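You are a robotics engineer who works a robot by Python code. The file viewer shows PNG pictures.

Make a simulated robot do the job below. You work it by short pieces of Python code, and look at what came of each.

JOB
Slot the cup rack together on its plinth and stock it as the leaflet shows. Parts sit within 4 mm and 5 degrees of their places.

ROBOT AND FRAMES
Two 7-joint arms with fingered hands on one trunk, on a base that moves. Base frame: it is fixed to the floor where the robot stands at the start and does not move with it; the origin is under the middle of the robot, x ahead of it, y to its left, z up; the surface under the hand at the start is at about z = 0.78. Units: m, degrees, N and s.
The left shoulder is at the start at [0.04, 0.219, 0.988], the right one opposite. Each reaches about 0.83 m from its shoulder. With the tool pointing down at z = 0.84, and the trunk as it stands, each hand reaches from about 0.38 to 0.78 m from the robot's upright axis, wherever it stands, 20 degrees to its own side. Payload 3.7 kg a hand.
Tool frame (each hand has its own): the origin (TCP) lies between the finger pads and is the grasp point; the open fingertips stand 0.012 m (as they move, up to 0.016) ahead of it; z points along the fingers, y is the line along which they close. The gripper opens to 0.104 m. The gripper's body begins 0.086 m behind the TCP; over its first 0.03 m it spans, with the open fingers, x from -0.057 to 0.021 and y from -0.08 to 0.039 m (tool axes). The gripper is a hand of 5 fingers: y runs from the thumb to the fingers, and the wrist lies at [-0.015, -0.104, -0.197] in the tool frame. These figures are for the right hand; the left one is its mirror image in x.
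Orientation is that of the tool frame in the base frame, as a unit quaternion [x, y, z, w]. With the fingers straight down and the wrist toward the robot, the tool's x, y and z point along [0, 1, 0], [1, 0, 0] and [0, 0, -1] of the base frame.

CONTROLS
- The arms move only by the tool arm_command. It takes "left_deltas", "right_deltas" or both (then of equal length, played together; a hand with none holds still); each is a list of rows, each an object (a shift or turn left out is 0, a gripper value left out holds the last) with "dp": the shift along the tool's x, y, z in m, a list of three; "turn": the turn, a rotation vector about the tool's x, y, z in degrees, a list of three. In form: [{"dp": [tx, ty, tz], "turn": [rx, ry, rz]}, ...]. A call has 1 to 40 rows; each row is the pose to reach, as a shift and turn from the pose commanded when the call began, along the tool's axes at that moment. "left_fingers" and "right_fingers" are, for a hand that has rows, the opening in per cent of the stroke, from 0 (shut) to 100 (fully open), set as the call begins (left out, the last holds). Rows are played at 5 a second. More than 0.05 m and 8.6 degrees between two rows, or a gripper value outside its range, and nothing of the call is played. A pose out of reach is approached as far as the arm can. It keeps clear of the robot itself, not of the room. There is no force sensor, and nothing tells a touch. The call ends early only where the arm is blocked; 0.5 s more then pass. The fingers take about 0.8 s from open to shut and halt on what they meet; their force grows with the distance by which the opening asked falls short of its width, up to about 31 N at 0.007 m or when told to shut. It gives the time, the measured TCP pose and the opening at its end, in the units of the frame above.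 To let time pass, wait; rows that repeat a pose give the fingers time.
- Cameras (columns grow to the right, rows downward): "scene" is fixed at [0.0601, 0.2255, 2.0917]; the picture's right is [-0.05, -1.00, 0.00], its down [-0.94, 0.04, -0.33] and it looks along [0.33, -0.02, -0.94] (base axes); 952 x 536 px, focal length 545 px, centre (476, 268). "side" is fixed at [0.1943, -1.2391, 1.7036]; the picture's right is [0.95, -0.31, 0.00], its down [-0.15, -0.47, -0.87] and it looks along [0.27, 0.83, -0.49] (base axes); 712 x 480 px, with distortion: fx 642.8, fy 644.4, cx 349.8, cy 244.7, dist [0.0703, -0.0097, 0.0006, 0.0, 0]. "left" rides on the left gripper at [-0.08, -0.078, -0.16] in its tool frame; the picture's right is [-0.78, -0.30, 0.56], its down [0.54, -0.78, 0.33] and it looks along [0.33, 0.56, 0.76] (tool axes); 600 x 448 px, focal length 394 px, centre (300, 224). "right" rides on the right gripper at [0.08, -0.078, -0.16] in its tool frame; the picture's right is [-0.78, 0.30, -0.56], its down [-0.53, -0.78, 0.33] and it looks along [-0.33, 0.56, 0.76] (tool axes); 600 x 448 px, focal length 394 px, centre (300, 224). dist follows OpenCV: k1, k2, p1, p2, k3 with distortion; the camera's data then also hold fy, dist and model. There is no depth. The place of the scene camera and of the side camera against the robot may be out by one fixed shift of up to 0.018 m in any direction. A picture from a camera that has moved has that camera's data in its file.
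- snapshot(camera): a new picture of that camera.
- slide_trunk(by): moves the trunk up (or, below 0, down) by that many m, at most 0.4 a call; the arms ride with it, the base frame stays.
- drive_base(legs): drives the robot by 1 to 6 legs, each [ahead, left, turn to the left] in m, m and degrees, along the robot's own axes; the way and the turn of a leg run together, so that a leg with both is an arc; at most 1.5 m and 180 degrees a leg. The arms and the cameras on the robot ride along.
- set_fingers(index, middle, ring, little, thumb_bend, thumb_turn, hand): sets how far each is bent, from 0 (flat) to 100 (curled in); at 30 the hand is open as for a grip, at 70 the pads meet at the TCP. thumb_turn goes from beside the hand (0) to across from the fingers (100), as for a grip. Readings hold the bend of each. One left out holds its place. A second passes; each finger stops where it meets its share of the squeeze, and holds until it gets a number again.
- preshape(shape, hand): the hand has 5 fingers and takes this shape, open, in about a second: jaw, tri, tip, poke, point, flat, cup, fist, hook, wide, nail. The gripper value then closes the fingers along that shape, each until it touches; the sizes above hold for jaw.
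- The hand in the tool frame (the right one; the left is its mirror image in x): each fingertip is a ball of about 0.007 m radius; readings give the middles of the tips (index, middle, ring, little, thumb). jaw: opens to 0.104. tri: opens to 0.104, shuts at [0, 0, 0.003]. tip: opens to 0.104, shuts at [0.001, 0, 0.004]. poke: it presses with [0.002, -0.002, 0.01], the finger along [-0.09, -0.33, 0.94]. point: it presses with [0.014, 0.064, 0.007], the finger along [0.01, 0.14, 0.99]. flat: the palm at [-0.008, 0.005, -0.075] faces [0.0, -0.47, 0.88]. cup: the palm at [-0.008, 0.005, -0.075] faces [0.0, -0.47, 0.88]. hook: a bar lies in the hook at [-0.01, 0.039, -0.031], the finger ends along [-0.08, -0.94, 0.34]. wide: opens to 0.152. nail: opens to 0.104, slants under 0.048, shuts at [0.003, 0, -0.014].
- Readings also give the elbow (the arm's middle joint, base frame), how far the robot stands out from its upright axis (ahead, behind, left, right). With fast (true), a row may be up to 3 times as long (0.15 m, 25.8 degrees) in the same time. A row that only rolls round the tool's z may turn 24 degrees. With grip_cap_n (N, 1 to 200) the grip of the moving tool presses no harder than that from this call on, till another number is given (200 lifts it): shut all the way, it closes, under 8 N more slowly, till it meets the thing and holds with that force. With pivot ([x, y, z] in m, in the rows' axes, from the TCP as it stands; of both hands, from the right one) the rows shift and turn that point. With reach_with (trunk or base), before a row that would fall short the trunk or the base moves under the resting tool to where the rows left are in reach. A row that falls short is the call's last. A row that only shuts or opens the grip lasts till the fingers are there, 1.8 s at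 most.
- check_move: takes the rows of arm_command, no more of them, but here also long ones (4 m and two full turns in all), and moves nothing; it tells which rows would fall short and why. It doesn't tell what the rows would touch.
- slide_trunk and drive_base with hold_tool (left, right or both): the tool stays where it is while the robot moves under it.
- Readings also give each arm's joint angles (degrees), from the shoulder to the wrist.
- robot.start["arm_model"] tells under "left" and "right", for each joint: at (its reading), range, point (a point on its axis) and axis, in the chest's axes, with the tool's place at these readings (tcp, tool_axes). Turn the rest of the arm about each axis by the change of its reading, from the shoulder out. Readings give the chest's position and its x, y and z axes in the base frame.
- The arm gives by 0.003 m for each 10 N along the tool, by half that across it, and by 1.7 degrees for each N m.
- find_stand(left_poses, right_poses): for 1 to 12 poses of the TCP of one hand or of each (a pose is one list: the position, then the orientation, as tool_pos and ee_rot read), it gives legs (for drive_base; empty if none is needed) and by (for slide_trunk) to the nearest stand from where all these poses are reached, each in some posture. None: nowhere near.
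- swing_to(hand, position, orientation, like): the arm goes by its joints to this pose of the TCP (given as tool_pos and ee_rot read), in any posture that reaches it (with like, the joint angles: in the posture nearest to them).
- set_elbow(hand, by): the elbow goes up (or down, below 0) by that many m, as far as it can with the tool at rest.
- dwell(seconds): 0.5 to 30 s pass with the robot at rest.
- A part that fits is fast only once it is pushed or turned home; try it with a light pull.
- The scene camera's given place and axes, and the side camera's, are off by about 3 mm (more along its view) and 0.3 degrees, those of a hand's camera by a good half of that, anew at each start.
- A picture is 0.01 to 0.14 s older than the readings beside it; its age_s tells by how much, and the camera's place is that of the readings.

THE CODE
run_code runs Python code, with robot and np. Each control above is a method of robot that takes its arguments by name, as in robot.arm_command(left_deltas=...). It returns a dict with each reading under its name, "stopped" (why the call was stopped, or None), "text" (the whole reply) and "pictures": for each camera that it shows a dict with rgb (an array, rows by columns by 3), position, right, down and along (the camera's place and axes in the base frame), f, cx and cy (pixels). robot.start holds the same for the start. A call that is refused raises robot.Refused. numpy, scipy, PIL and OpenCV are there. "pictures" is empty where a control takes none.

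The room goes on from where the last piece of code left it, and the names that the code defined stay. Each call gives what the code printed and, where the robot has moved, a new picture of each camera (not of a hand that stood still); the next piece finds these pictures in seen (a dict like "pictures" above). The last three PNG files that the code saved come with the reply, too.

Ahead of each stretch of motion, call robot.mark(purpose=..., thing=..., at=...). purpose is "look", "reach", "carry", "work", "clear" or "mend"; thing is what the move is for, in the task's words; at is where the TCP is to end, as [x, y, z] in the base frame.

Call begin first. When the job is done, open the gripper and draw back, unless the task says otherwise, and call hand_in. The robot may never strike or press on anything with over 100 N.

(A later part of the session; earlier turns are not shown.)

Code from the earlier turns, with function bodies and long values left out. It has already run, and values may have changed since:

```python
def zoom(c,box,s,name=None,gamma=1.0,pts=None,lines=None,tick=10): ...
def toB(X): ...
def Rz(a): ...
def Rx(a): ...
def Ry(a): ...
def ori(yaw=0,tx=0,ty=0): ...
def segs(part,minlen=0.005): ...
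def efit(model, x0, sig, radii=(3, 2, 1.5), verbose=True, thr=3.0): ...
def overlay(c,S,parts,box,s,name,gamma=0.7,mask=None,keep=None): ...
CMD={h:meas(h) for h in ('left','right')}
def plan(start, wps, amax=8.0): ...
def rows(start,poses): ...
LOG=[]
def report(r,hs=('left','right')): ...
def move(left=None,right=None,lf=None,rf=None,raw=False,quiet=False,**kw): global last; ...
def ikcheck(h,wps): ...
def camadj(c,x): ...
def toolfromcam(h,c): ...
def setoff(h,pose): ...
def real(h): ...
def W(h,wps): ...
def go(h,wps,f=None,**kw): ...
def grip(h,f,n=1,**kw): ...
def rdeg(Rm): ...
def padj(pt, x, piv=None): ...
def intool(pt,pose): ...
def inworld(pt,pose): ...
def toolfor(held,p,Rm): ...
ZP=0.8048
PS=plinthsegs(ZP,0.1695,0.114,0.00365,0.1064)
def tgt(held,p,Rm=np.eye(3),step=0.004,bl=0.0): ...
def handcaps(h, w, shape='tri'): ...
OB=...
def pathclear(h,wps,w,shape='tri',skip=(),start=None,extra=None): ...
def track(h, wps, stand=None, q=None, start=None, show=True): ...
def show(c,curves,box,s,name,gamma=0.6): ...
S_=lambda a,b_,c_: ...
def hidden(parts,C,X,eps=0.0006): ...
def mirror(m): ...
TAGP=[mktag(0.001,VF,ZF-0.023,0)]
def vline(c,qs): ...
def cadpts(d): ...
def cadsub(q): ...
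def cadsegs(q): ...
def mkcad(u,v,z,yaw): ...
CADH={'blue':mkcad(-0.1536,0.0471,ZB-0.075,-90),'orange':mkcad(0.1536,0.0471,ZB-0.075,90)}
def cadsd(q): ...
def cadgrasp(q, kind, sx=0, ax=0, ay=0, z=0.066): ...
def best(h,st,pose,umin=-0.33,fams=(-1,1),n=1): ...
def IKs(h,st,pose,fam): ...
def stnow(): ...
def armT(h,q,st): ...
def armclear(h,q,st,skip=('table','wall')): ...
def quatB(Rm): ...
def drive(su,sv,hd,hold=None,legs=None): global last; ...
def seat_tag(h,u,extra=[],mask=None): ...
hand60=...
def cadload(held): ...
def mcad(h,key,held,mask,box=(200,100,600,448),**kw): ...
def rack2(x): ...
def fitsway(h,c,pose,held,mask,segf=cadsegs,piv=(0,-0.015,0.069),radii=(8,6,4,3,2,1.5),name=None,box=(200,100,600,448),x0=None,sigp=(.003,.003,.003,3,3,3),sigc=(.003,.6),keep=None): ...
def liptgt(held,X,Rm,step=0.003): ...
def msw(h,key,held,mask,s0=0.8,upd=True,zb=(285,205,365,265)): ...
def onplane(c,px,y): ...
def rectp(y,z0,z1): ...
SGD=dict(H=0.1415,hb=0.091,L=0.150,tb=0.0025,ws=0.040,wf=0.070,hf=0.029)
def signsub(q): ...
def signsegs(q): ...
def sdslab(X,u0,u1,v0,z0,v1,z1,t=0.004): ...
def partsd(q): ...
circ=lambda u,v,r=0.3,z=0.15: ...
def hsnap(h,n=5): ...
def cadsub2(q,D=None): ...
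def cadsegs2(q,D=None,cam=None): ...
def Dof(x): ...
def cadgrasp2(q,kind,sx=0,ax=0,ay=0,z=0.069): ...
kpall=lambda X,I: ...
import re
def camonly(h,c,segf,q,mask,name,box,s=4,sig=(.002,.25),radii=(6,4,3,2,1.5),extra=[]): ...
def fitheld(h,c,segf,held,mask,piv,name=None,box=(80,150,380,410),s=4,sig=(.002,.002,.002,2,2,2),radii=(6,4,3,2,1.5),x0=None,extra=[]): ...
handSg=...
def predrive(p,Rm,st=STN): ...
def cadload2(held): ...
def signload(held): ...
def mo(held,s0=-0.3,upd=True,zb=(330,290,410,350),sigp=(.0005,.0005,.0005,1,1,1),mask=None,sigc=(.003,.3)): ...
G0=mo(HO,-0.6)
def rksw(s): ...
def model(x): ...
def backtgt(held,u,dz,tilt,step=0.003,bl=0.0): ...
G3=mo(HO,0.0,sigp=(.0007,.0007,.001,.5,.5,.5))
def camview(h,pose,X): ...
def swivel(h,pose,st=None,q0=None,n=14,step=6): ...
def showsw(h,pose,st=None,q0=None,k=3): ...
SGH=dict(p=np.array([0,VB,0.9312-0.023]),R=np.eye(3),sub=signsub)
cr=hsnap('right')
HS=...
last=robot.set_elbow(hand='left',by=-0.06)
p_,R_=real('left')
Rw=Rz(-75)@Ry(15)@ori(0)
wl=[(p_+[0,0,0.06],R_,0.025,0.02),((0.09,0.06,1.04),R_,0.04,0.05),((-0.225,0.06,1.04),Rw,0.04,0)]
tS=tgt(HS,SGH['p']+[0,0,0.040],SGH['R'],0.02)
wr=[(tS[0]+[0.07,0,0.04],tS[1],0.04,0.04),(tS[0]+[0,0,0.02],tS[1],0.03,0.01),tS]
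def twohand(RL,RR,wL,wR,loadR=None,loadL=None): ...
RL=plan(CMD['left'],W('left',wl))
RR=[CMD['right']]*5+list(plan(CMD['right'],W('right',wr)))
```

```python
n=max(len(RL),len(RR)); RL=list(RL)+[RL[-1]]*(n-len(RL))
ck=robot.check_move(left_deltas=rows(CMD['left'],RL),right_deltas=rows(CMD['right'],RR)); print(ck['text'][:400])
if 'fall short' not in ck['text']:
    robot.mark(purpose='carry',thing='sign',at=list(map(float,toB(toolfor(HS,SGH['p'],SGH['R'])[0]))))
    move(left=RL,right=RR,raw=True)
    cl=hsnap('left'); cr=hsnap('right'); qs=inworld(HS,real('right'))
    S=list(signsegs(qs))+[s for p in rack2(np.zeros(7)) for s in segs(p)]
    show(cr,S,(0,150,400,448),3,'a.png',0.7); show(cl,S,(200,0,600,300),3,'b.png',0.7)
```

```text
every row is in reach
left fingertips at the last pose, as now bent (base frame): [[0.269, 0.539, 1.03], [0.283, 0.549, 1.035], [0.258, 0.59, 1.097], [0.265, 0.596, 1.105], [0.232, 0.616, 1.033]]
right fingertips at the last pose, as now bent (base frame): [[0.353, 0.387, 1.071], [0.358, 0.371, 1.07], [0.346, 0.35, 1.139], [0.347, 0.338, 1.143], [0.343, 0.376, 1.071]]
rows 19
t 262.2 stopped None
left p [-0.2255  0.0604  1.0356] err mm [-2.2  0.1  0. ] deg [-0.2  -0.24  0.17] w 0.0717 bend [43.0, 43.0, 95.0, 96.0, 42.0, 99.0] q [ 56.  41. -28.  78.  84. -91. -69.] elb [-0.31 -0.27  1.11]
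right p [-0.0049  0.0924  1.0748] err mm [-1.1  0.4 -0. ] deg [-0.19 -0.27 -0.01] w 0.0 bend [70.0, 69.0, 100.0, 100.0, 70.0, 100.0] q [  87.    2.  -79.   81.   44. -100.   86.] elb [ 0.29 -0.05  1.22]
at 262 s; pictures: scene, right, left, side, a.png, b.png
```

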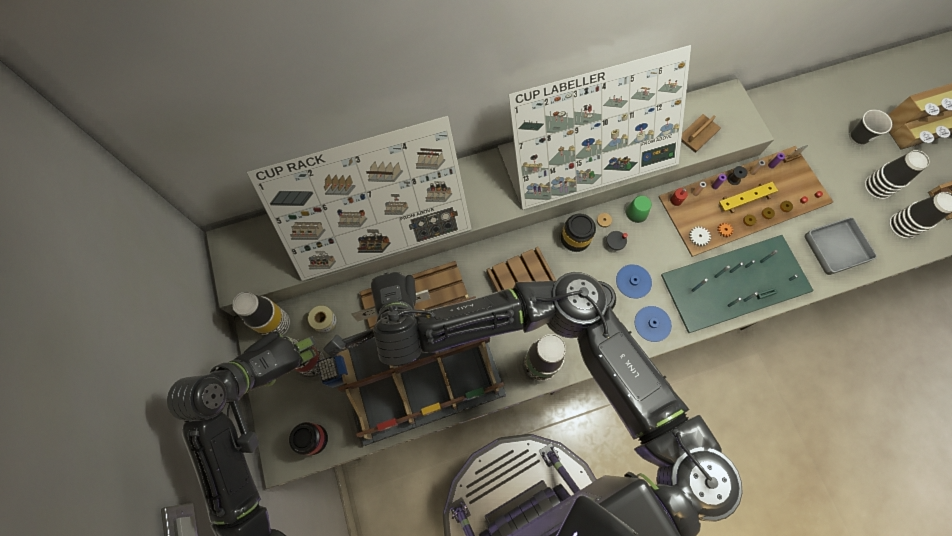

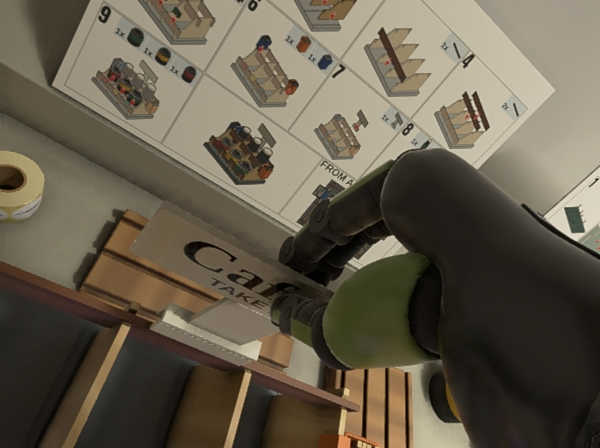

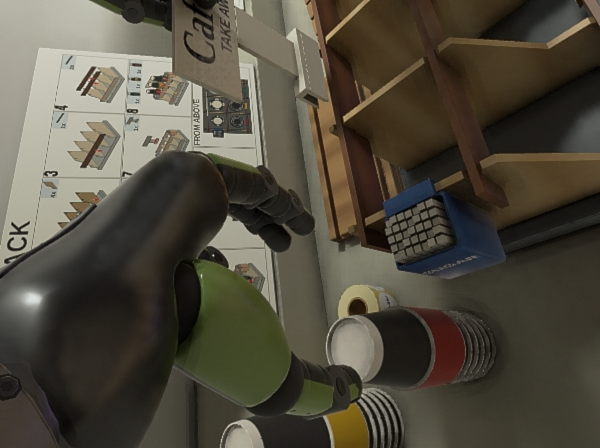

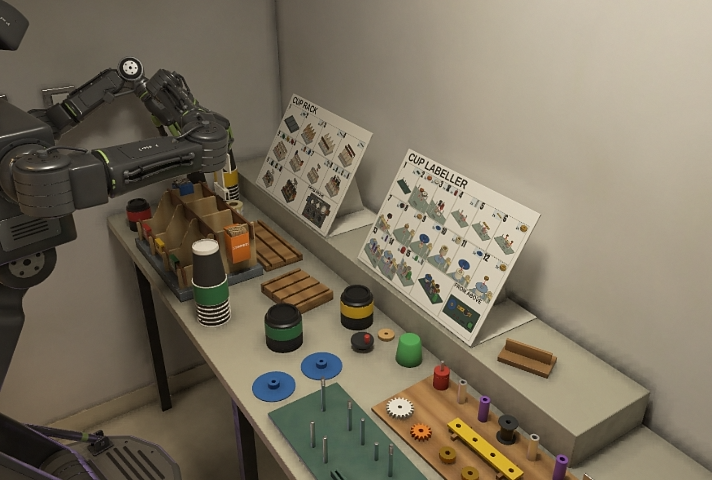

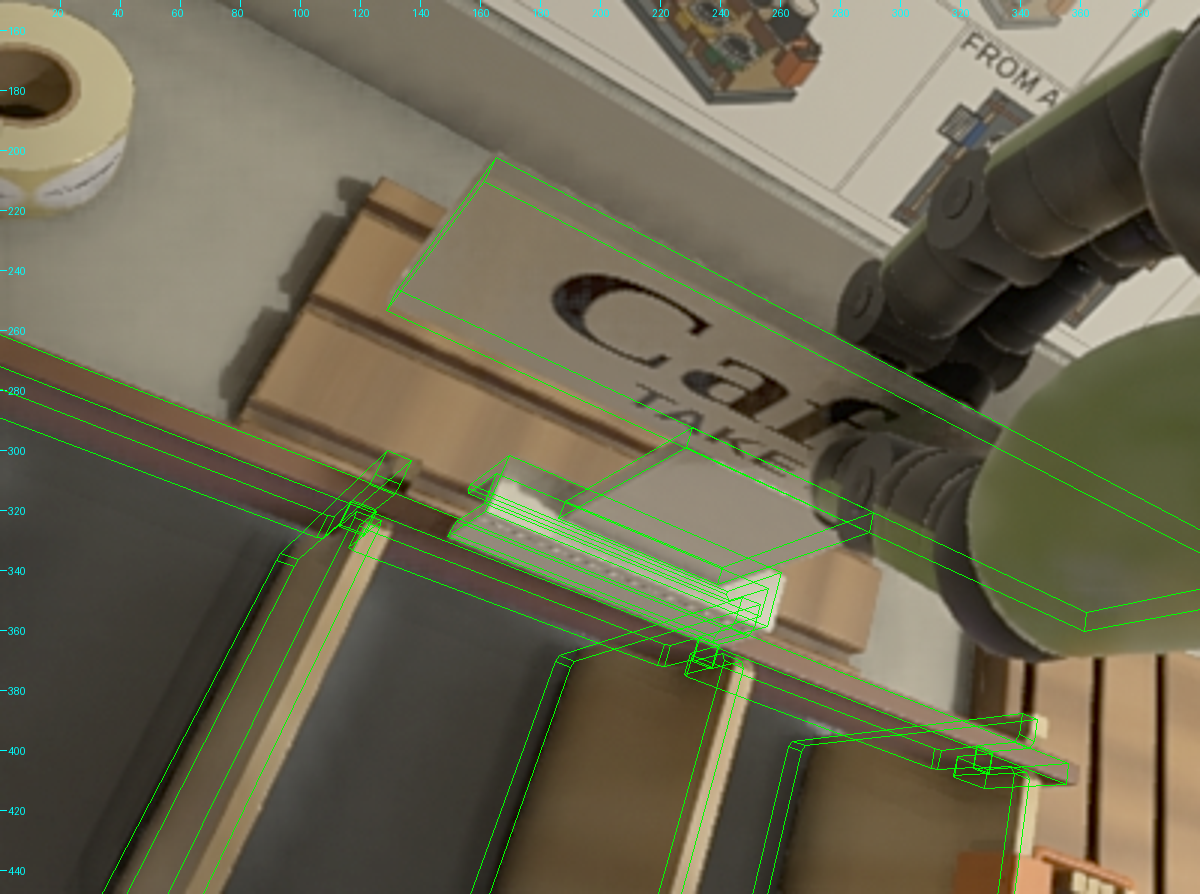

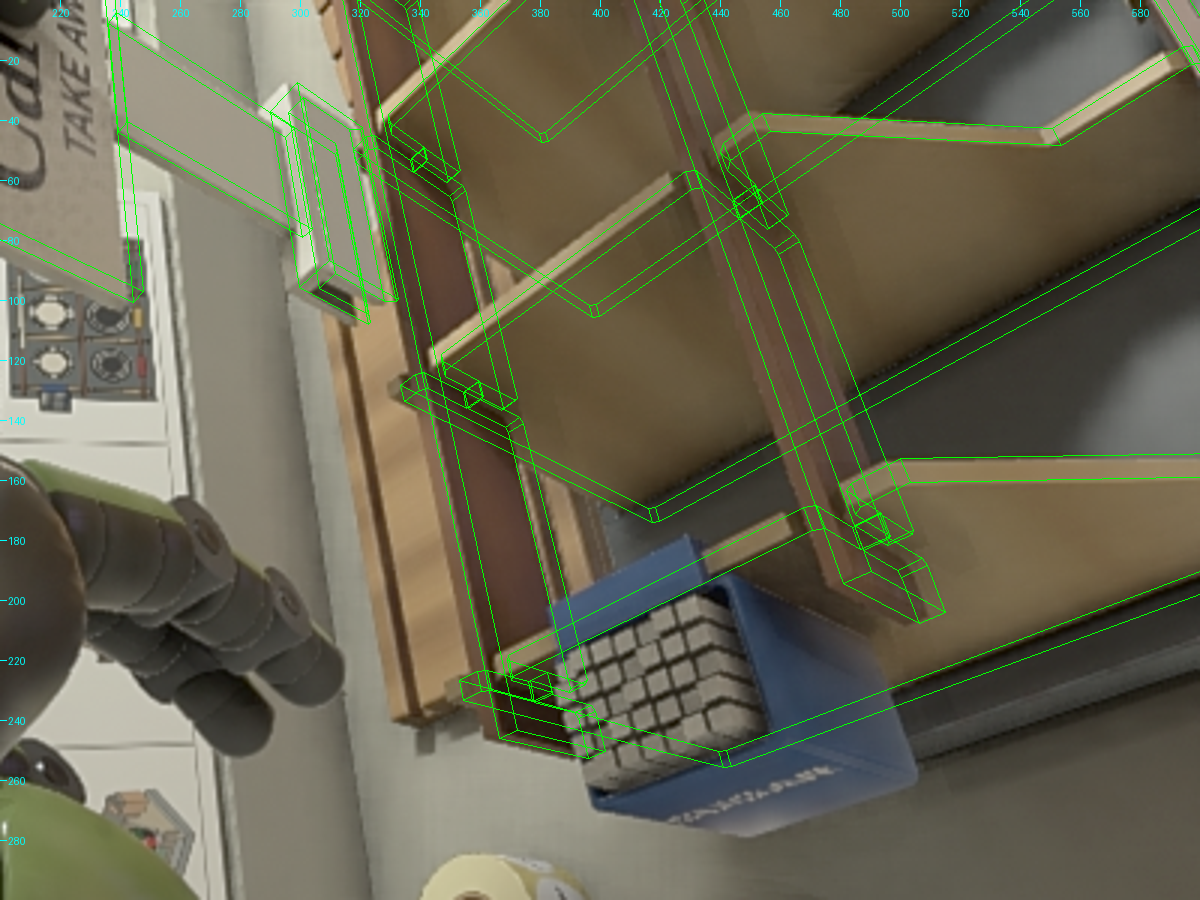

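```python
hand66=[[(0,250),(150,140),(215,140),(270,160),(305,190),(320,225),(295,258),(240,262),(292,345),(335,358),(358,360),(367,382),(352,410),(260,422),(175,365),(140,448),(0,448)]]
FIXO=lambda: TAGP+cadsub2(CADH['blue'])+cadsub2(CADH['orange'])
def fit2(held,x0=None,radii=(8,6,4,3,2,1.5),upd=True,maskL=[],sigp=(.001,.001,.001,1,1,2),boxR=(60,180,380,448),boxL=(200,0,520,240)):
    cl=hsnap('left',4); cr=hsnap('right',4); pose=real('right'); b0=inworld(held,pose)
    def parts(x):
        cc=camadj(cr,x); tp=toolfromcam('right',cc); b=dict(inworld(intool(padj(b0,x[6:12],(0,0,0.122)),pose),tp),sub=signsub); return cc,tp,b
    def model(x):
        cc,tp,b=parts(x); rk=rksw(x[18]); S=np.concatenate([signsegs(b)]+[segs(p) for p in rk]+[PS[:4]]); kp=lambda X,I:X[:,2]>ZP-0.0003
        occ=signsub(b)+rk+FIXO()
        return [(cc,S,occ,handSg,kp),(camadj(cl,x[12:18]),S,occ,hand66+maskL,kp)]
    x,sdv=efit(model,np.zeros(19) if x0 is None else x0,[.003]*3+[.4]*3+list(sigp)+[.003]*3+[.5]*3+[.4],radii=radii)
    cc,tp,b=parts(x); M=model(x)
    print('slip',np.round(x[6:9]*1000,1),np.round(x[9:12],2),'sway',round(x[18],2),'foot',np.round((b['p']-SGH['p'])*1000,1),'rot',rdeg(b['R']))
    overlay(*M[0][:3],boxR,3,'a.png',keep=M[0][4],mask=M[0][3]); overlay(*M[1][:3],boxL,4,'b.png',keep=M[1][4],mask=M[1][3])
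    if upd: setoff('right',tp); setoff('left',toolfromcam('left',M[1][0]))
    return intool(b,tp),b,M[0][0],M[1][0]
x0=np.zeros(19); x0[0]=-0.003; x0[13]=-0.002; x0[14]=-0.003
H2,b,cR2,cL2=fit2(HS,x0,maskL=[[(100,0),(240,0),(215,22),(130,30)]])
```

```text
n,med [(877, 0.2), (1114, 0.27)]
slip [-0.9 -0.8  2. ] [-0.09 -0.44 -0.77] sway -0.29 foot [-3.3 -1.1 39.9] rot [-0.55 -0.44 -0.78]
off right [-0.8  1.9 -4.4] [-0.45  0.01 -0.01]
off left [-1.9 -1.5  0.6] [-0.39  0.16  0.53]
at 262 s; pictures: a.png, b.png
```

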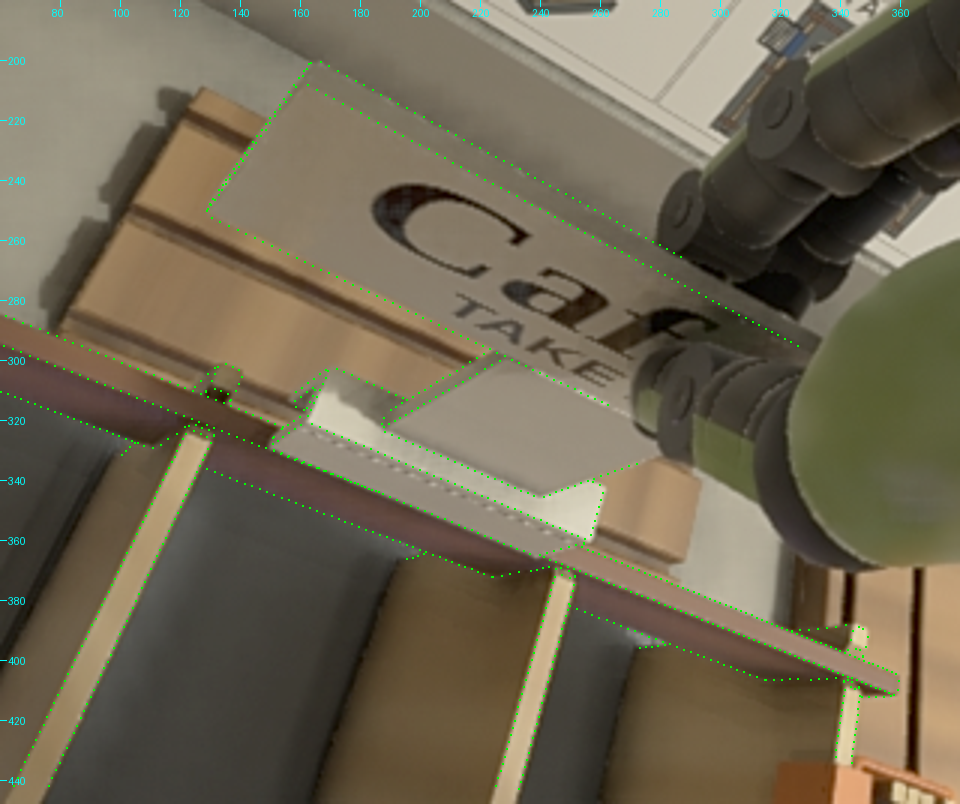

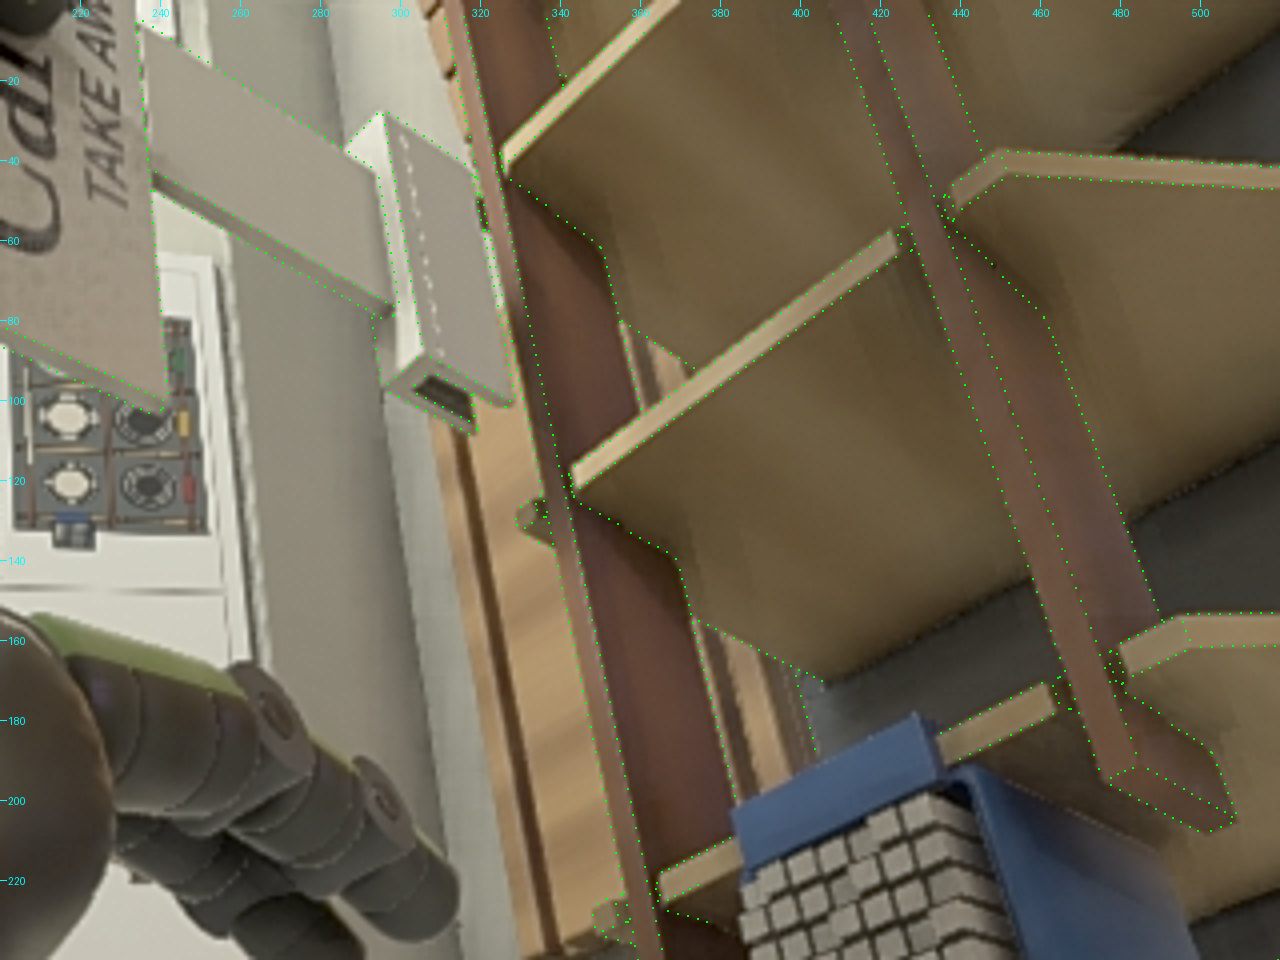

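```python
go('right',[tgt(H2,SGH['p']+[0,0,0.0262],SGH['R'],0.006)])
H3,b,cR2,cL2=fit2(H2,maskL=[[(100,0),(250,0),(225,30),(130,40)]],radii=(5,4,3,2,1.5))
```

```text
rows 3
t 263.4 stopped None
right p [-0.0024  0.0914  1.0601] err mm [-2.8 -0.4 -1. ] deg [-0.04 -0.12  0.21] w 0.0 bend [70.0, 69.0, 100.0, 100.0, 70.0, 100.0] q [ 85.   4. -80.  84.  42. -97.  87.] elb [ 0.3  -0.05  1.21]
n,med [(908, 0.24), (1065, 0.26)]
slip [-0.1 -0.2  0.5] [0.34 0.15 0.12] sway -0.21 foot [-1.5  1.7 28.7] rot [0.8  0.18 0.31]
off right [-1.8  2.1 -2.4] [0.01 0.03 0.18]
off left [-1.6 -1.1  3.6] [-0.36  0.18  0.57]
at 263 s; pictures: scene, right, side, a.png, b.png
```

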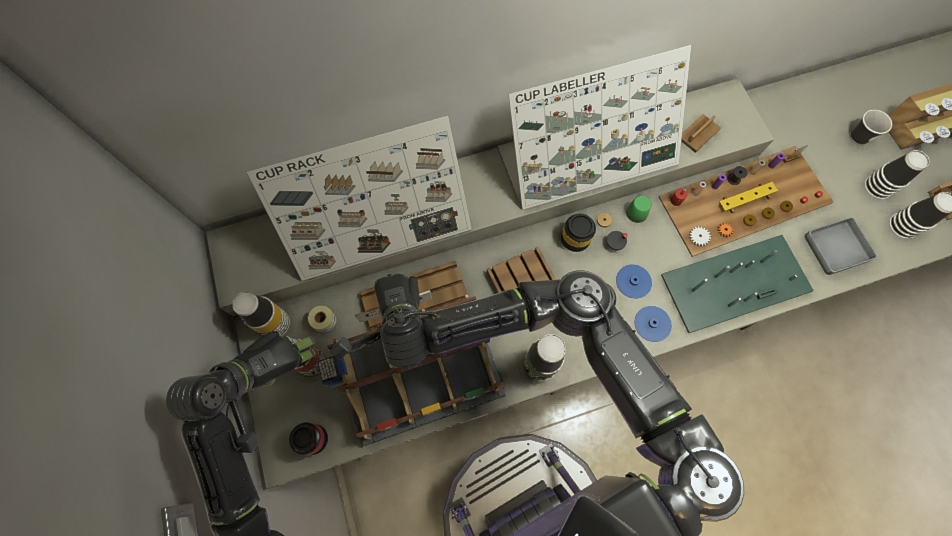

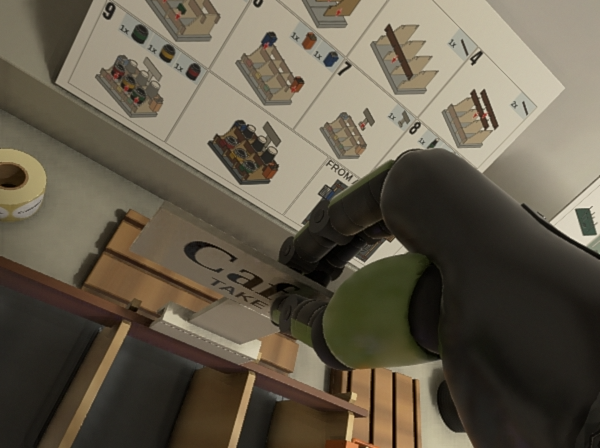

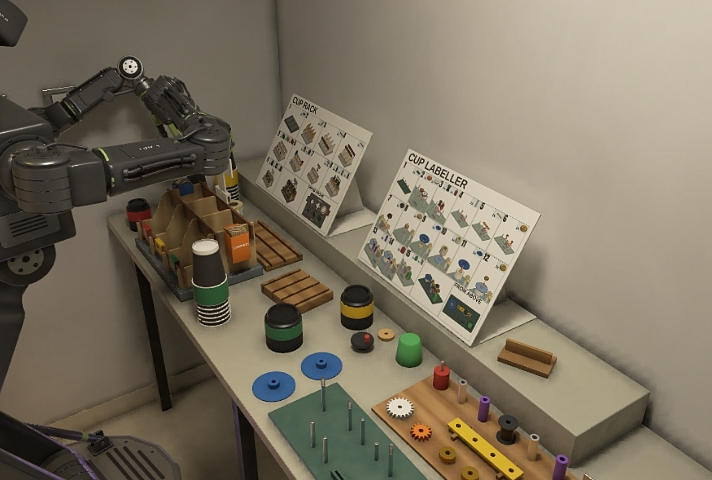

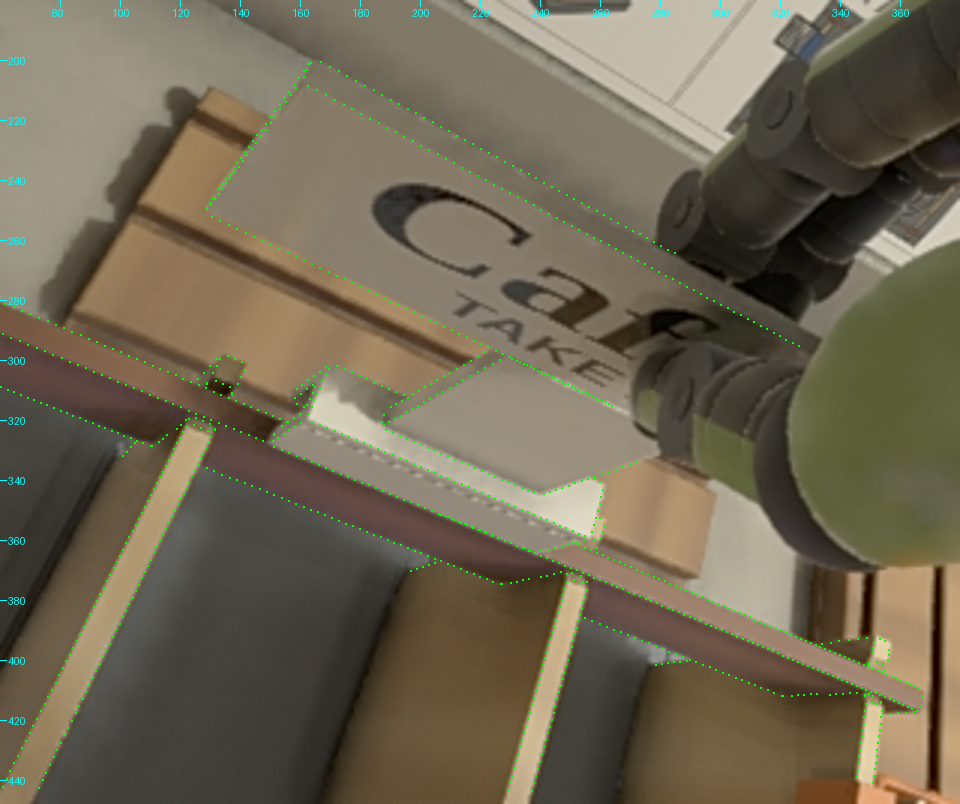

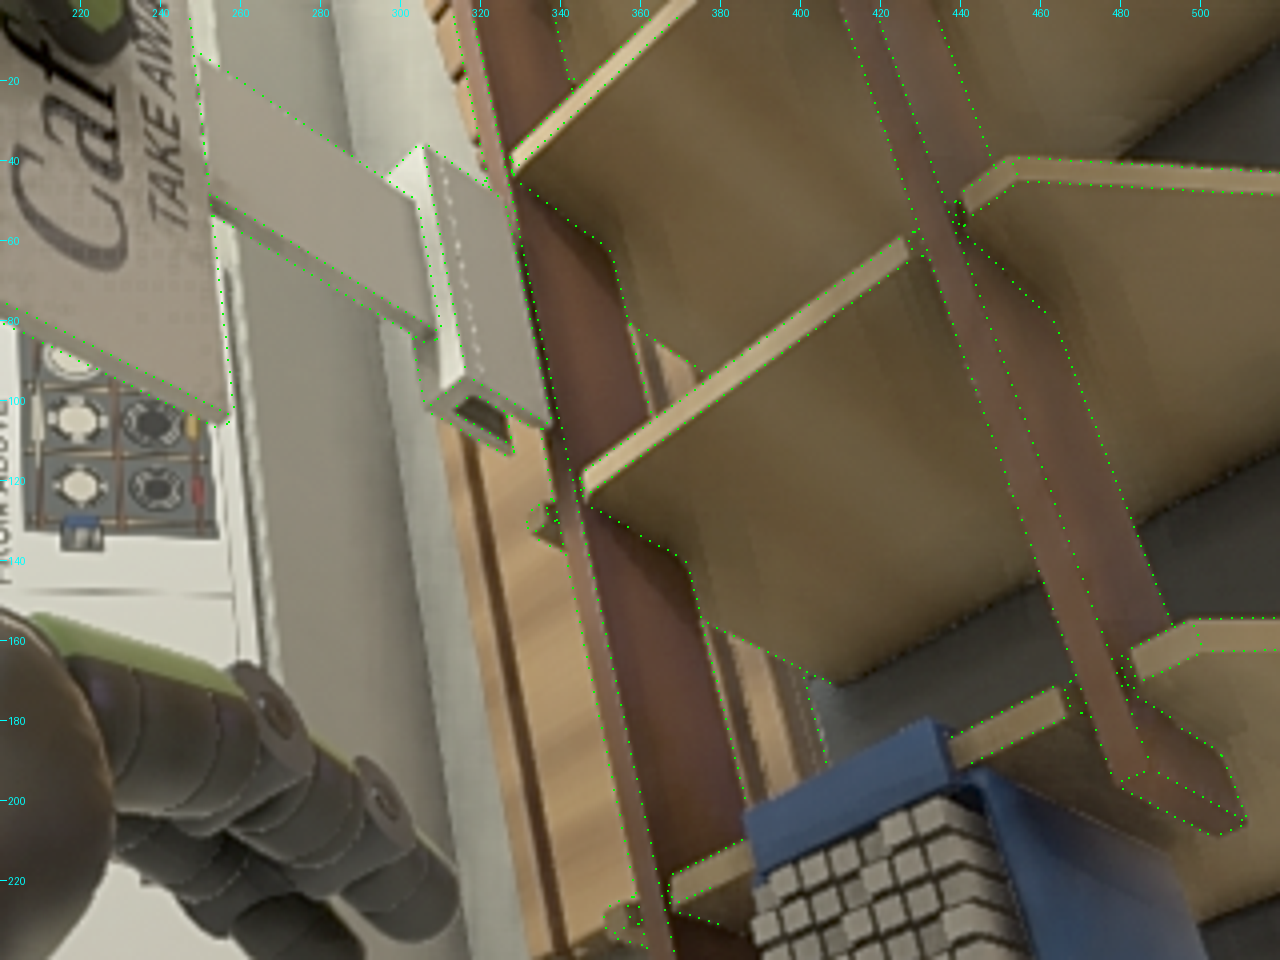

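```python
go('right',[tgt(H3,SGH['p']+[0,0.0001,0.0255],SGH['R'],0.003),tgt(H3,SGH['p']+[0,0.0001,0.013],SGH['R'],0.004)])
H4,b,cR2,cL2=fit2(H3,maskL=[[(100,0),(260,0),(235,36),(130,45)]],radii=(6,5,4,3,2,1.5))
```

```text
rows 5
t 265.0 stopped None
right p [-0.0012  0.093   1.0459] err mm [-2.7  1.1  0.5] deg [ 0.03 -0.3   0.02] w 0.0 bend [70.0, 69.0, 100.0, 100.0, 70.0, 100.0] q [ 84.   4. -81.  83.  42. -97.  87.] elb [ 0.3  -0.06  1.2 ]
n,med [(915, 0.23), (1027, 0.26)]
slip [-0.   0.1 -0.3] [-0.22 -0.21 -0.22] sway -0.19 foot [ 1.1  0.3 13.7] rot [-0.26 -0.32 -0.36]
off right [-1.4  2.8 -1.4] [-0.03 -0.08  0.03]
off left [-1.8 -1.   3.6] [-0.4   0.2   0.55]
at 265 s; pictures: scene, right, side, a.png, b.png
```

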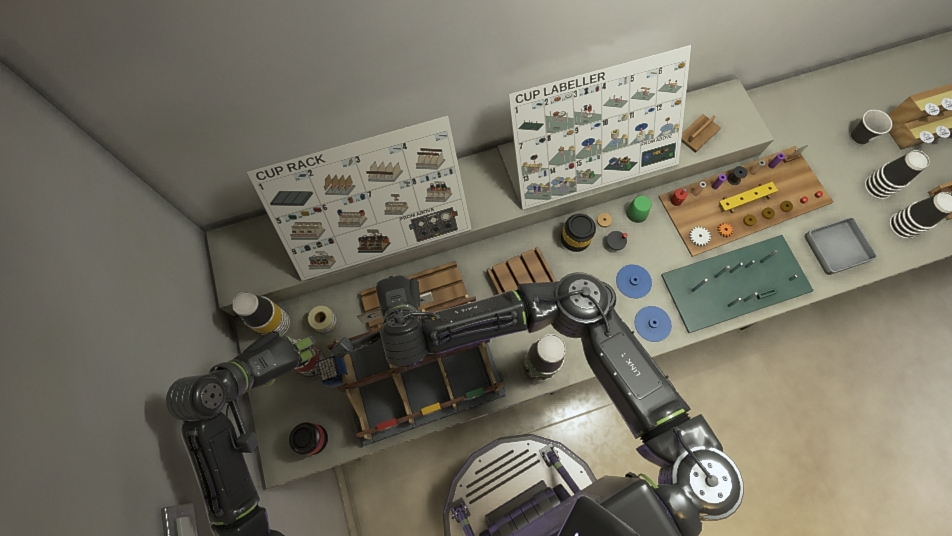

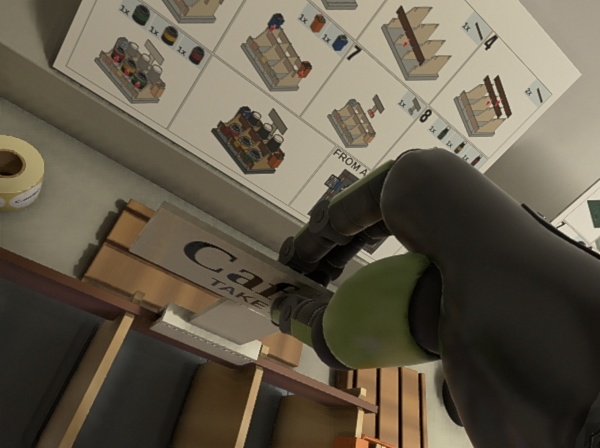

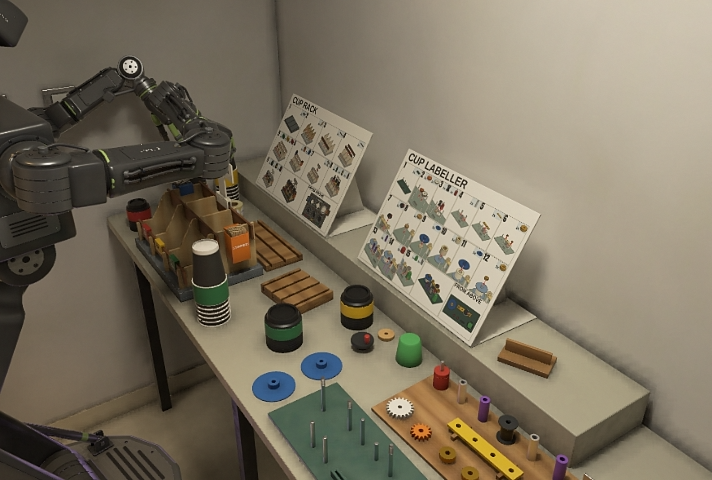

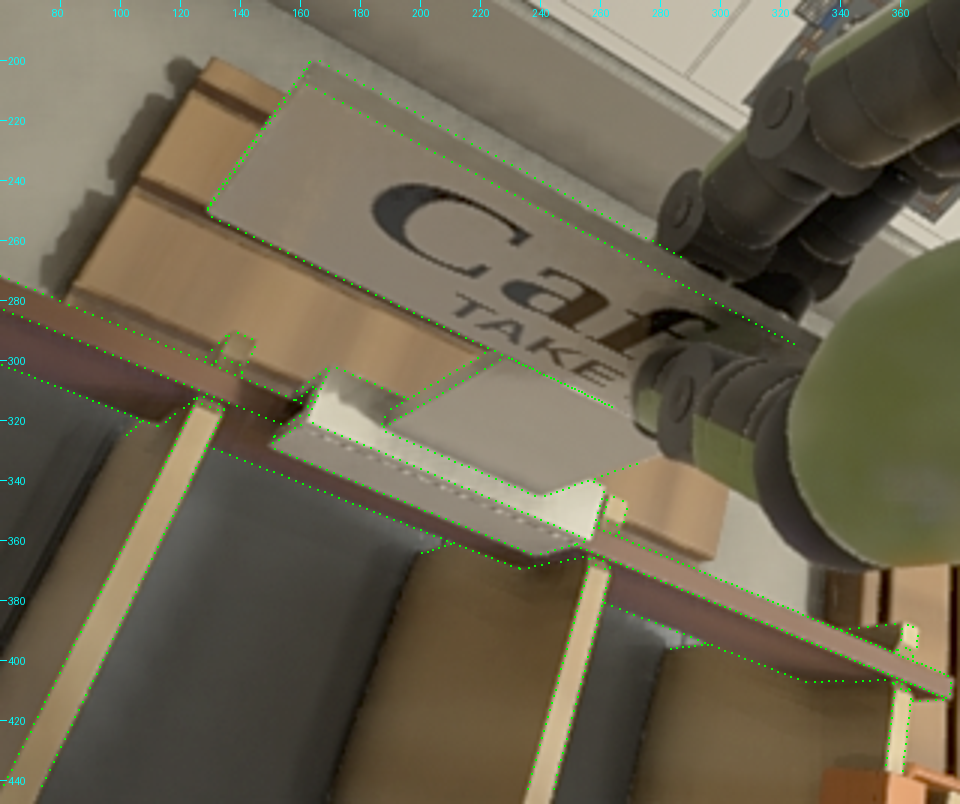

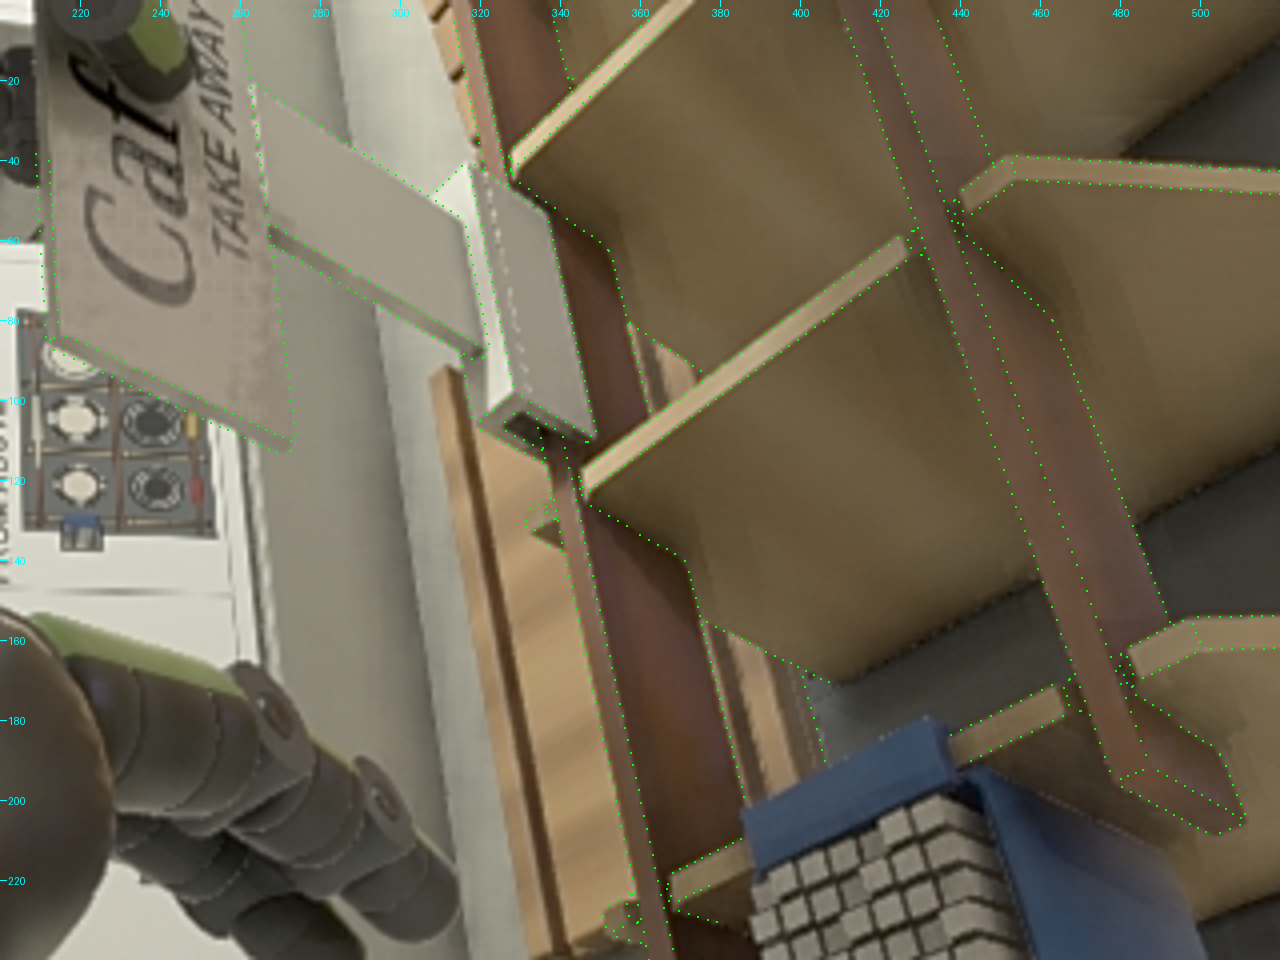

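```python
go('right',[tgt(H4,SGH['p']+[-0.0002,0.0001,-0.0015],SGH['R'],0.004)])
H5,b,cR2,cL2=fit2(H4,maskL=[[(100,0),(272,0),(255,40),(130,52)]],radii=(6,5,4,3,2,1.5))
zoom(cL2,(315,85,375,135),16,'c.png',0.6,tick=10)
```

```text
rows 4
t 266.1 stopped None
right p [-0.0015  0.092   1.0329] err mm [-2.4  0.9  2.7] deg [ 0.11 -0.12  0.17] w 0.0 bend [70.0, 70.0, 100.0, 100.0, 70.0, 100.0] q [ 82.   4. -82.  84.  40. -96.  88.] elb [ 0.3  -0.06  1.19]
n,med [(950, 0.22), (1021, 0.27)]
slip [-0.1 -0.4  0.5] [ 0.34 -0.25  0.07] sway -0.26 foot [ 0.2 -0.2  0.3] rot [ 0.01 -0.19  0.23]
off right [-1.4  2.9 -0.1] [-0.37 -0.02  0.19]
off left [-1.9 -0.9  3.5] [-0.43  0.15  0.54]
at 266 s; pictures: scene, right, side, a.png, b.png, c.png
```

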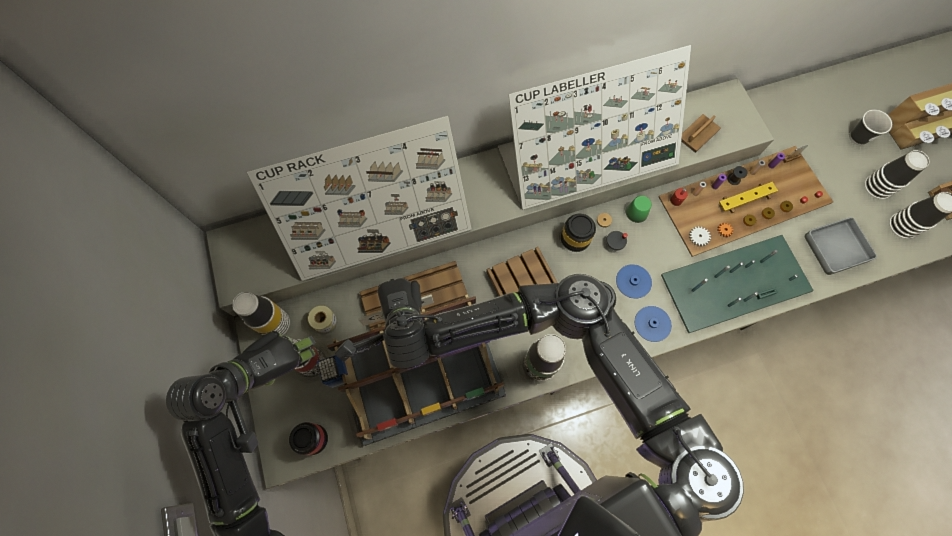

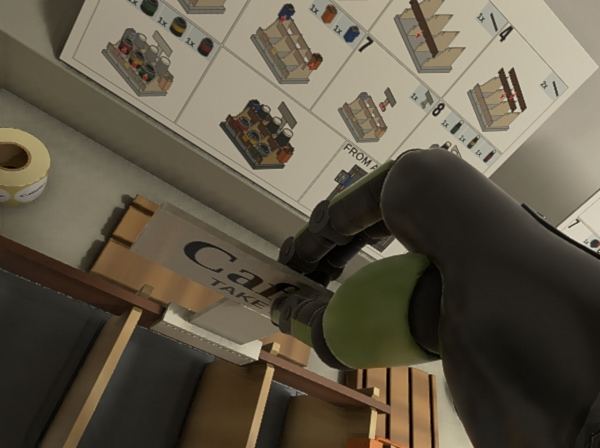

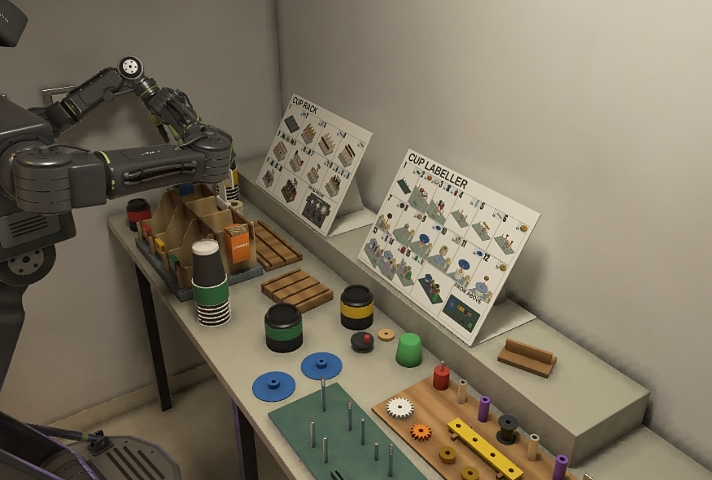

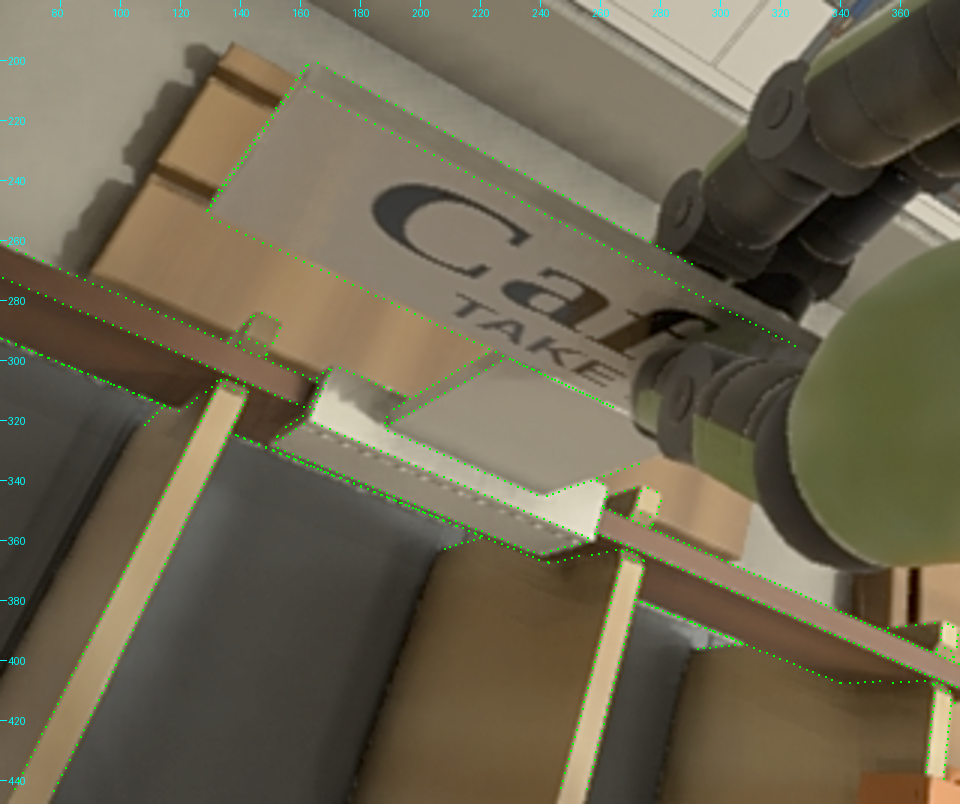

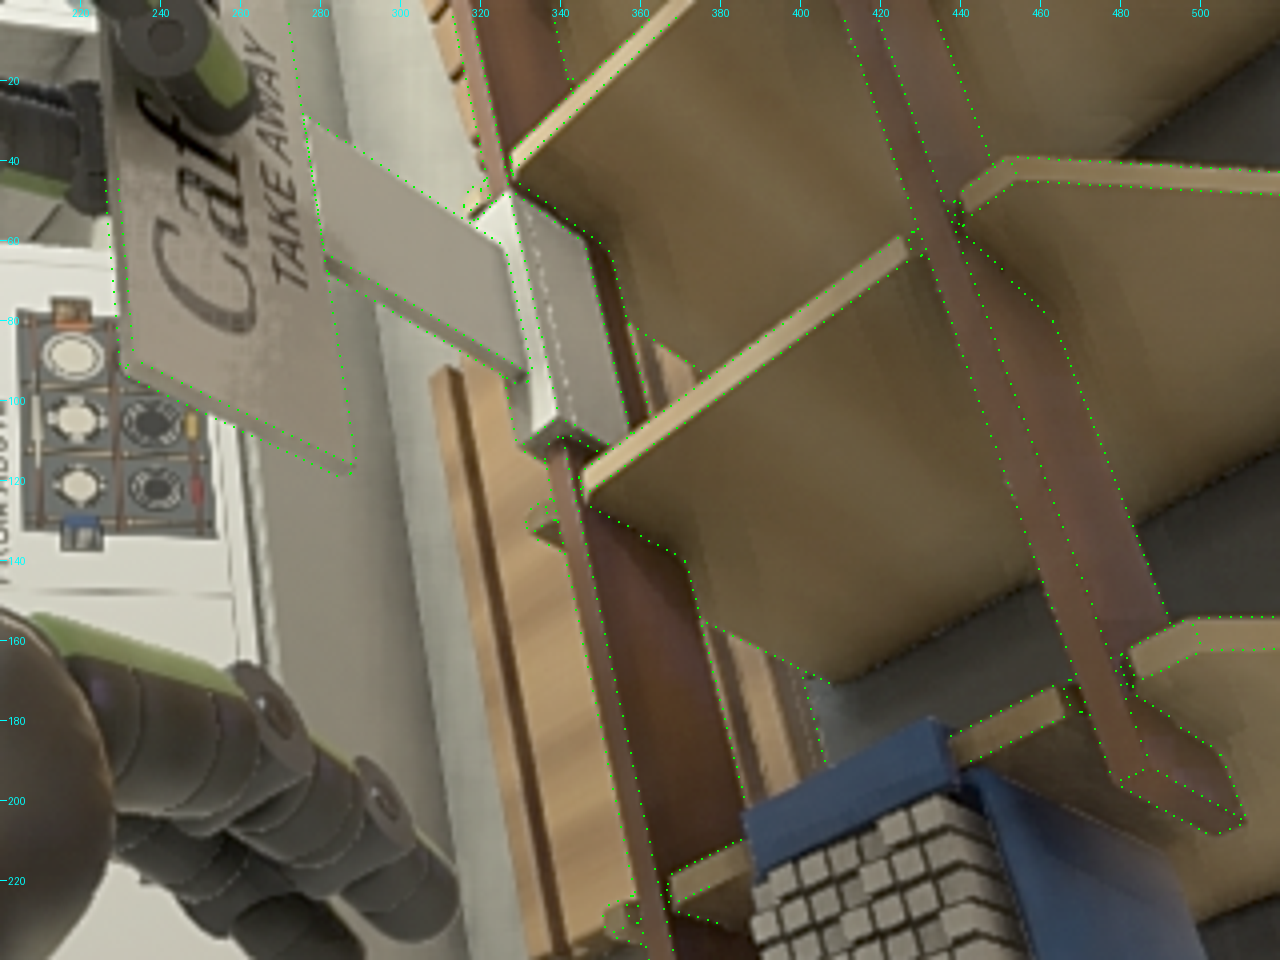

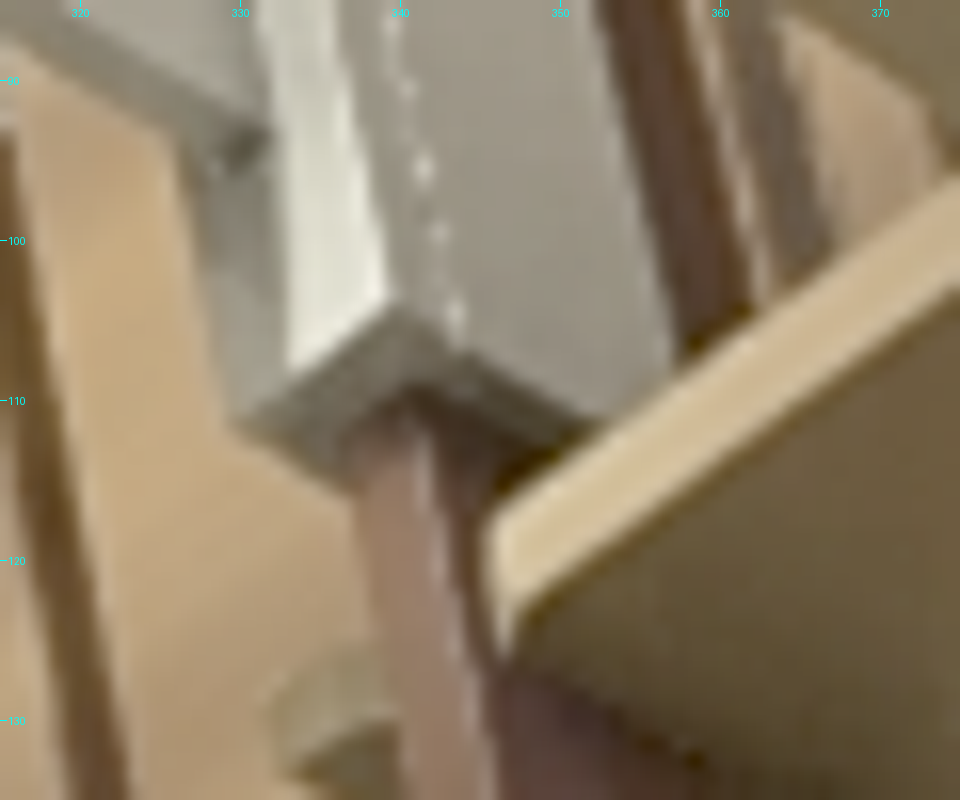

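```python
OB['sign']=partsd(SGH); OB['orange']=partsd(CADH['orange'])
cG=G0[2]
zoom(cL2,(310,280,510,420),6,'a.png',0.6,tick=20)
zoom(cG,(395,15,600,240),5,'b.png',0.6,tick=20)
zoom(G3[2],(160,0,390,190),5,'c.png',0.55,tick=20)
```

```text
at 266 s; pictures: a.png, b.png, c.png
```

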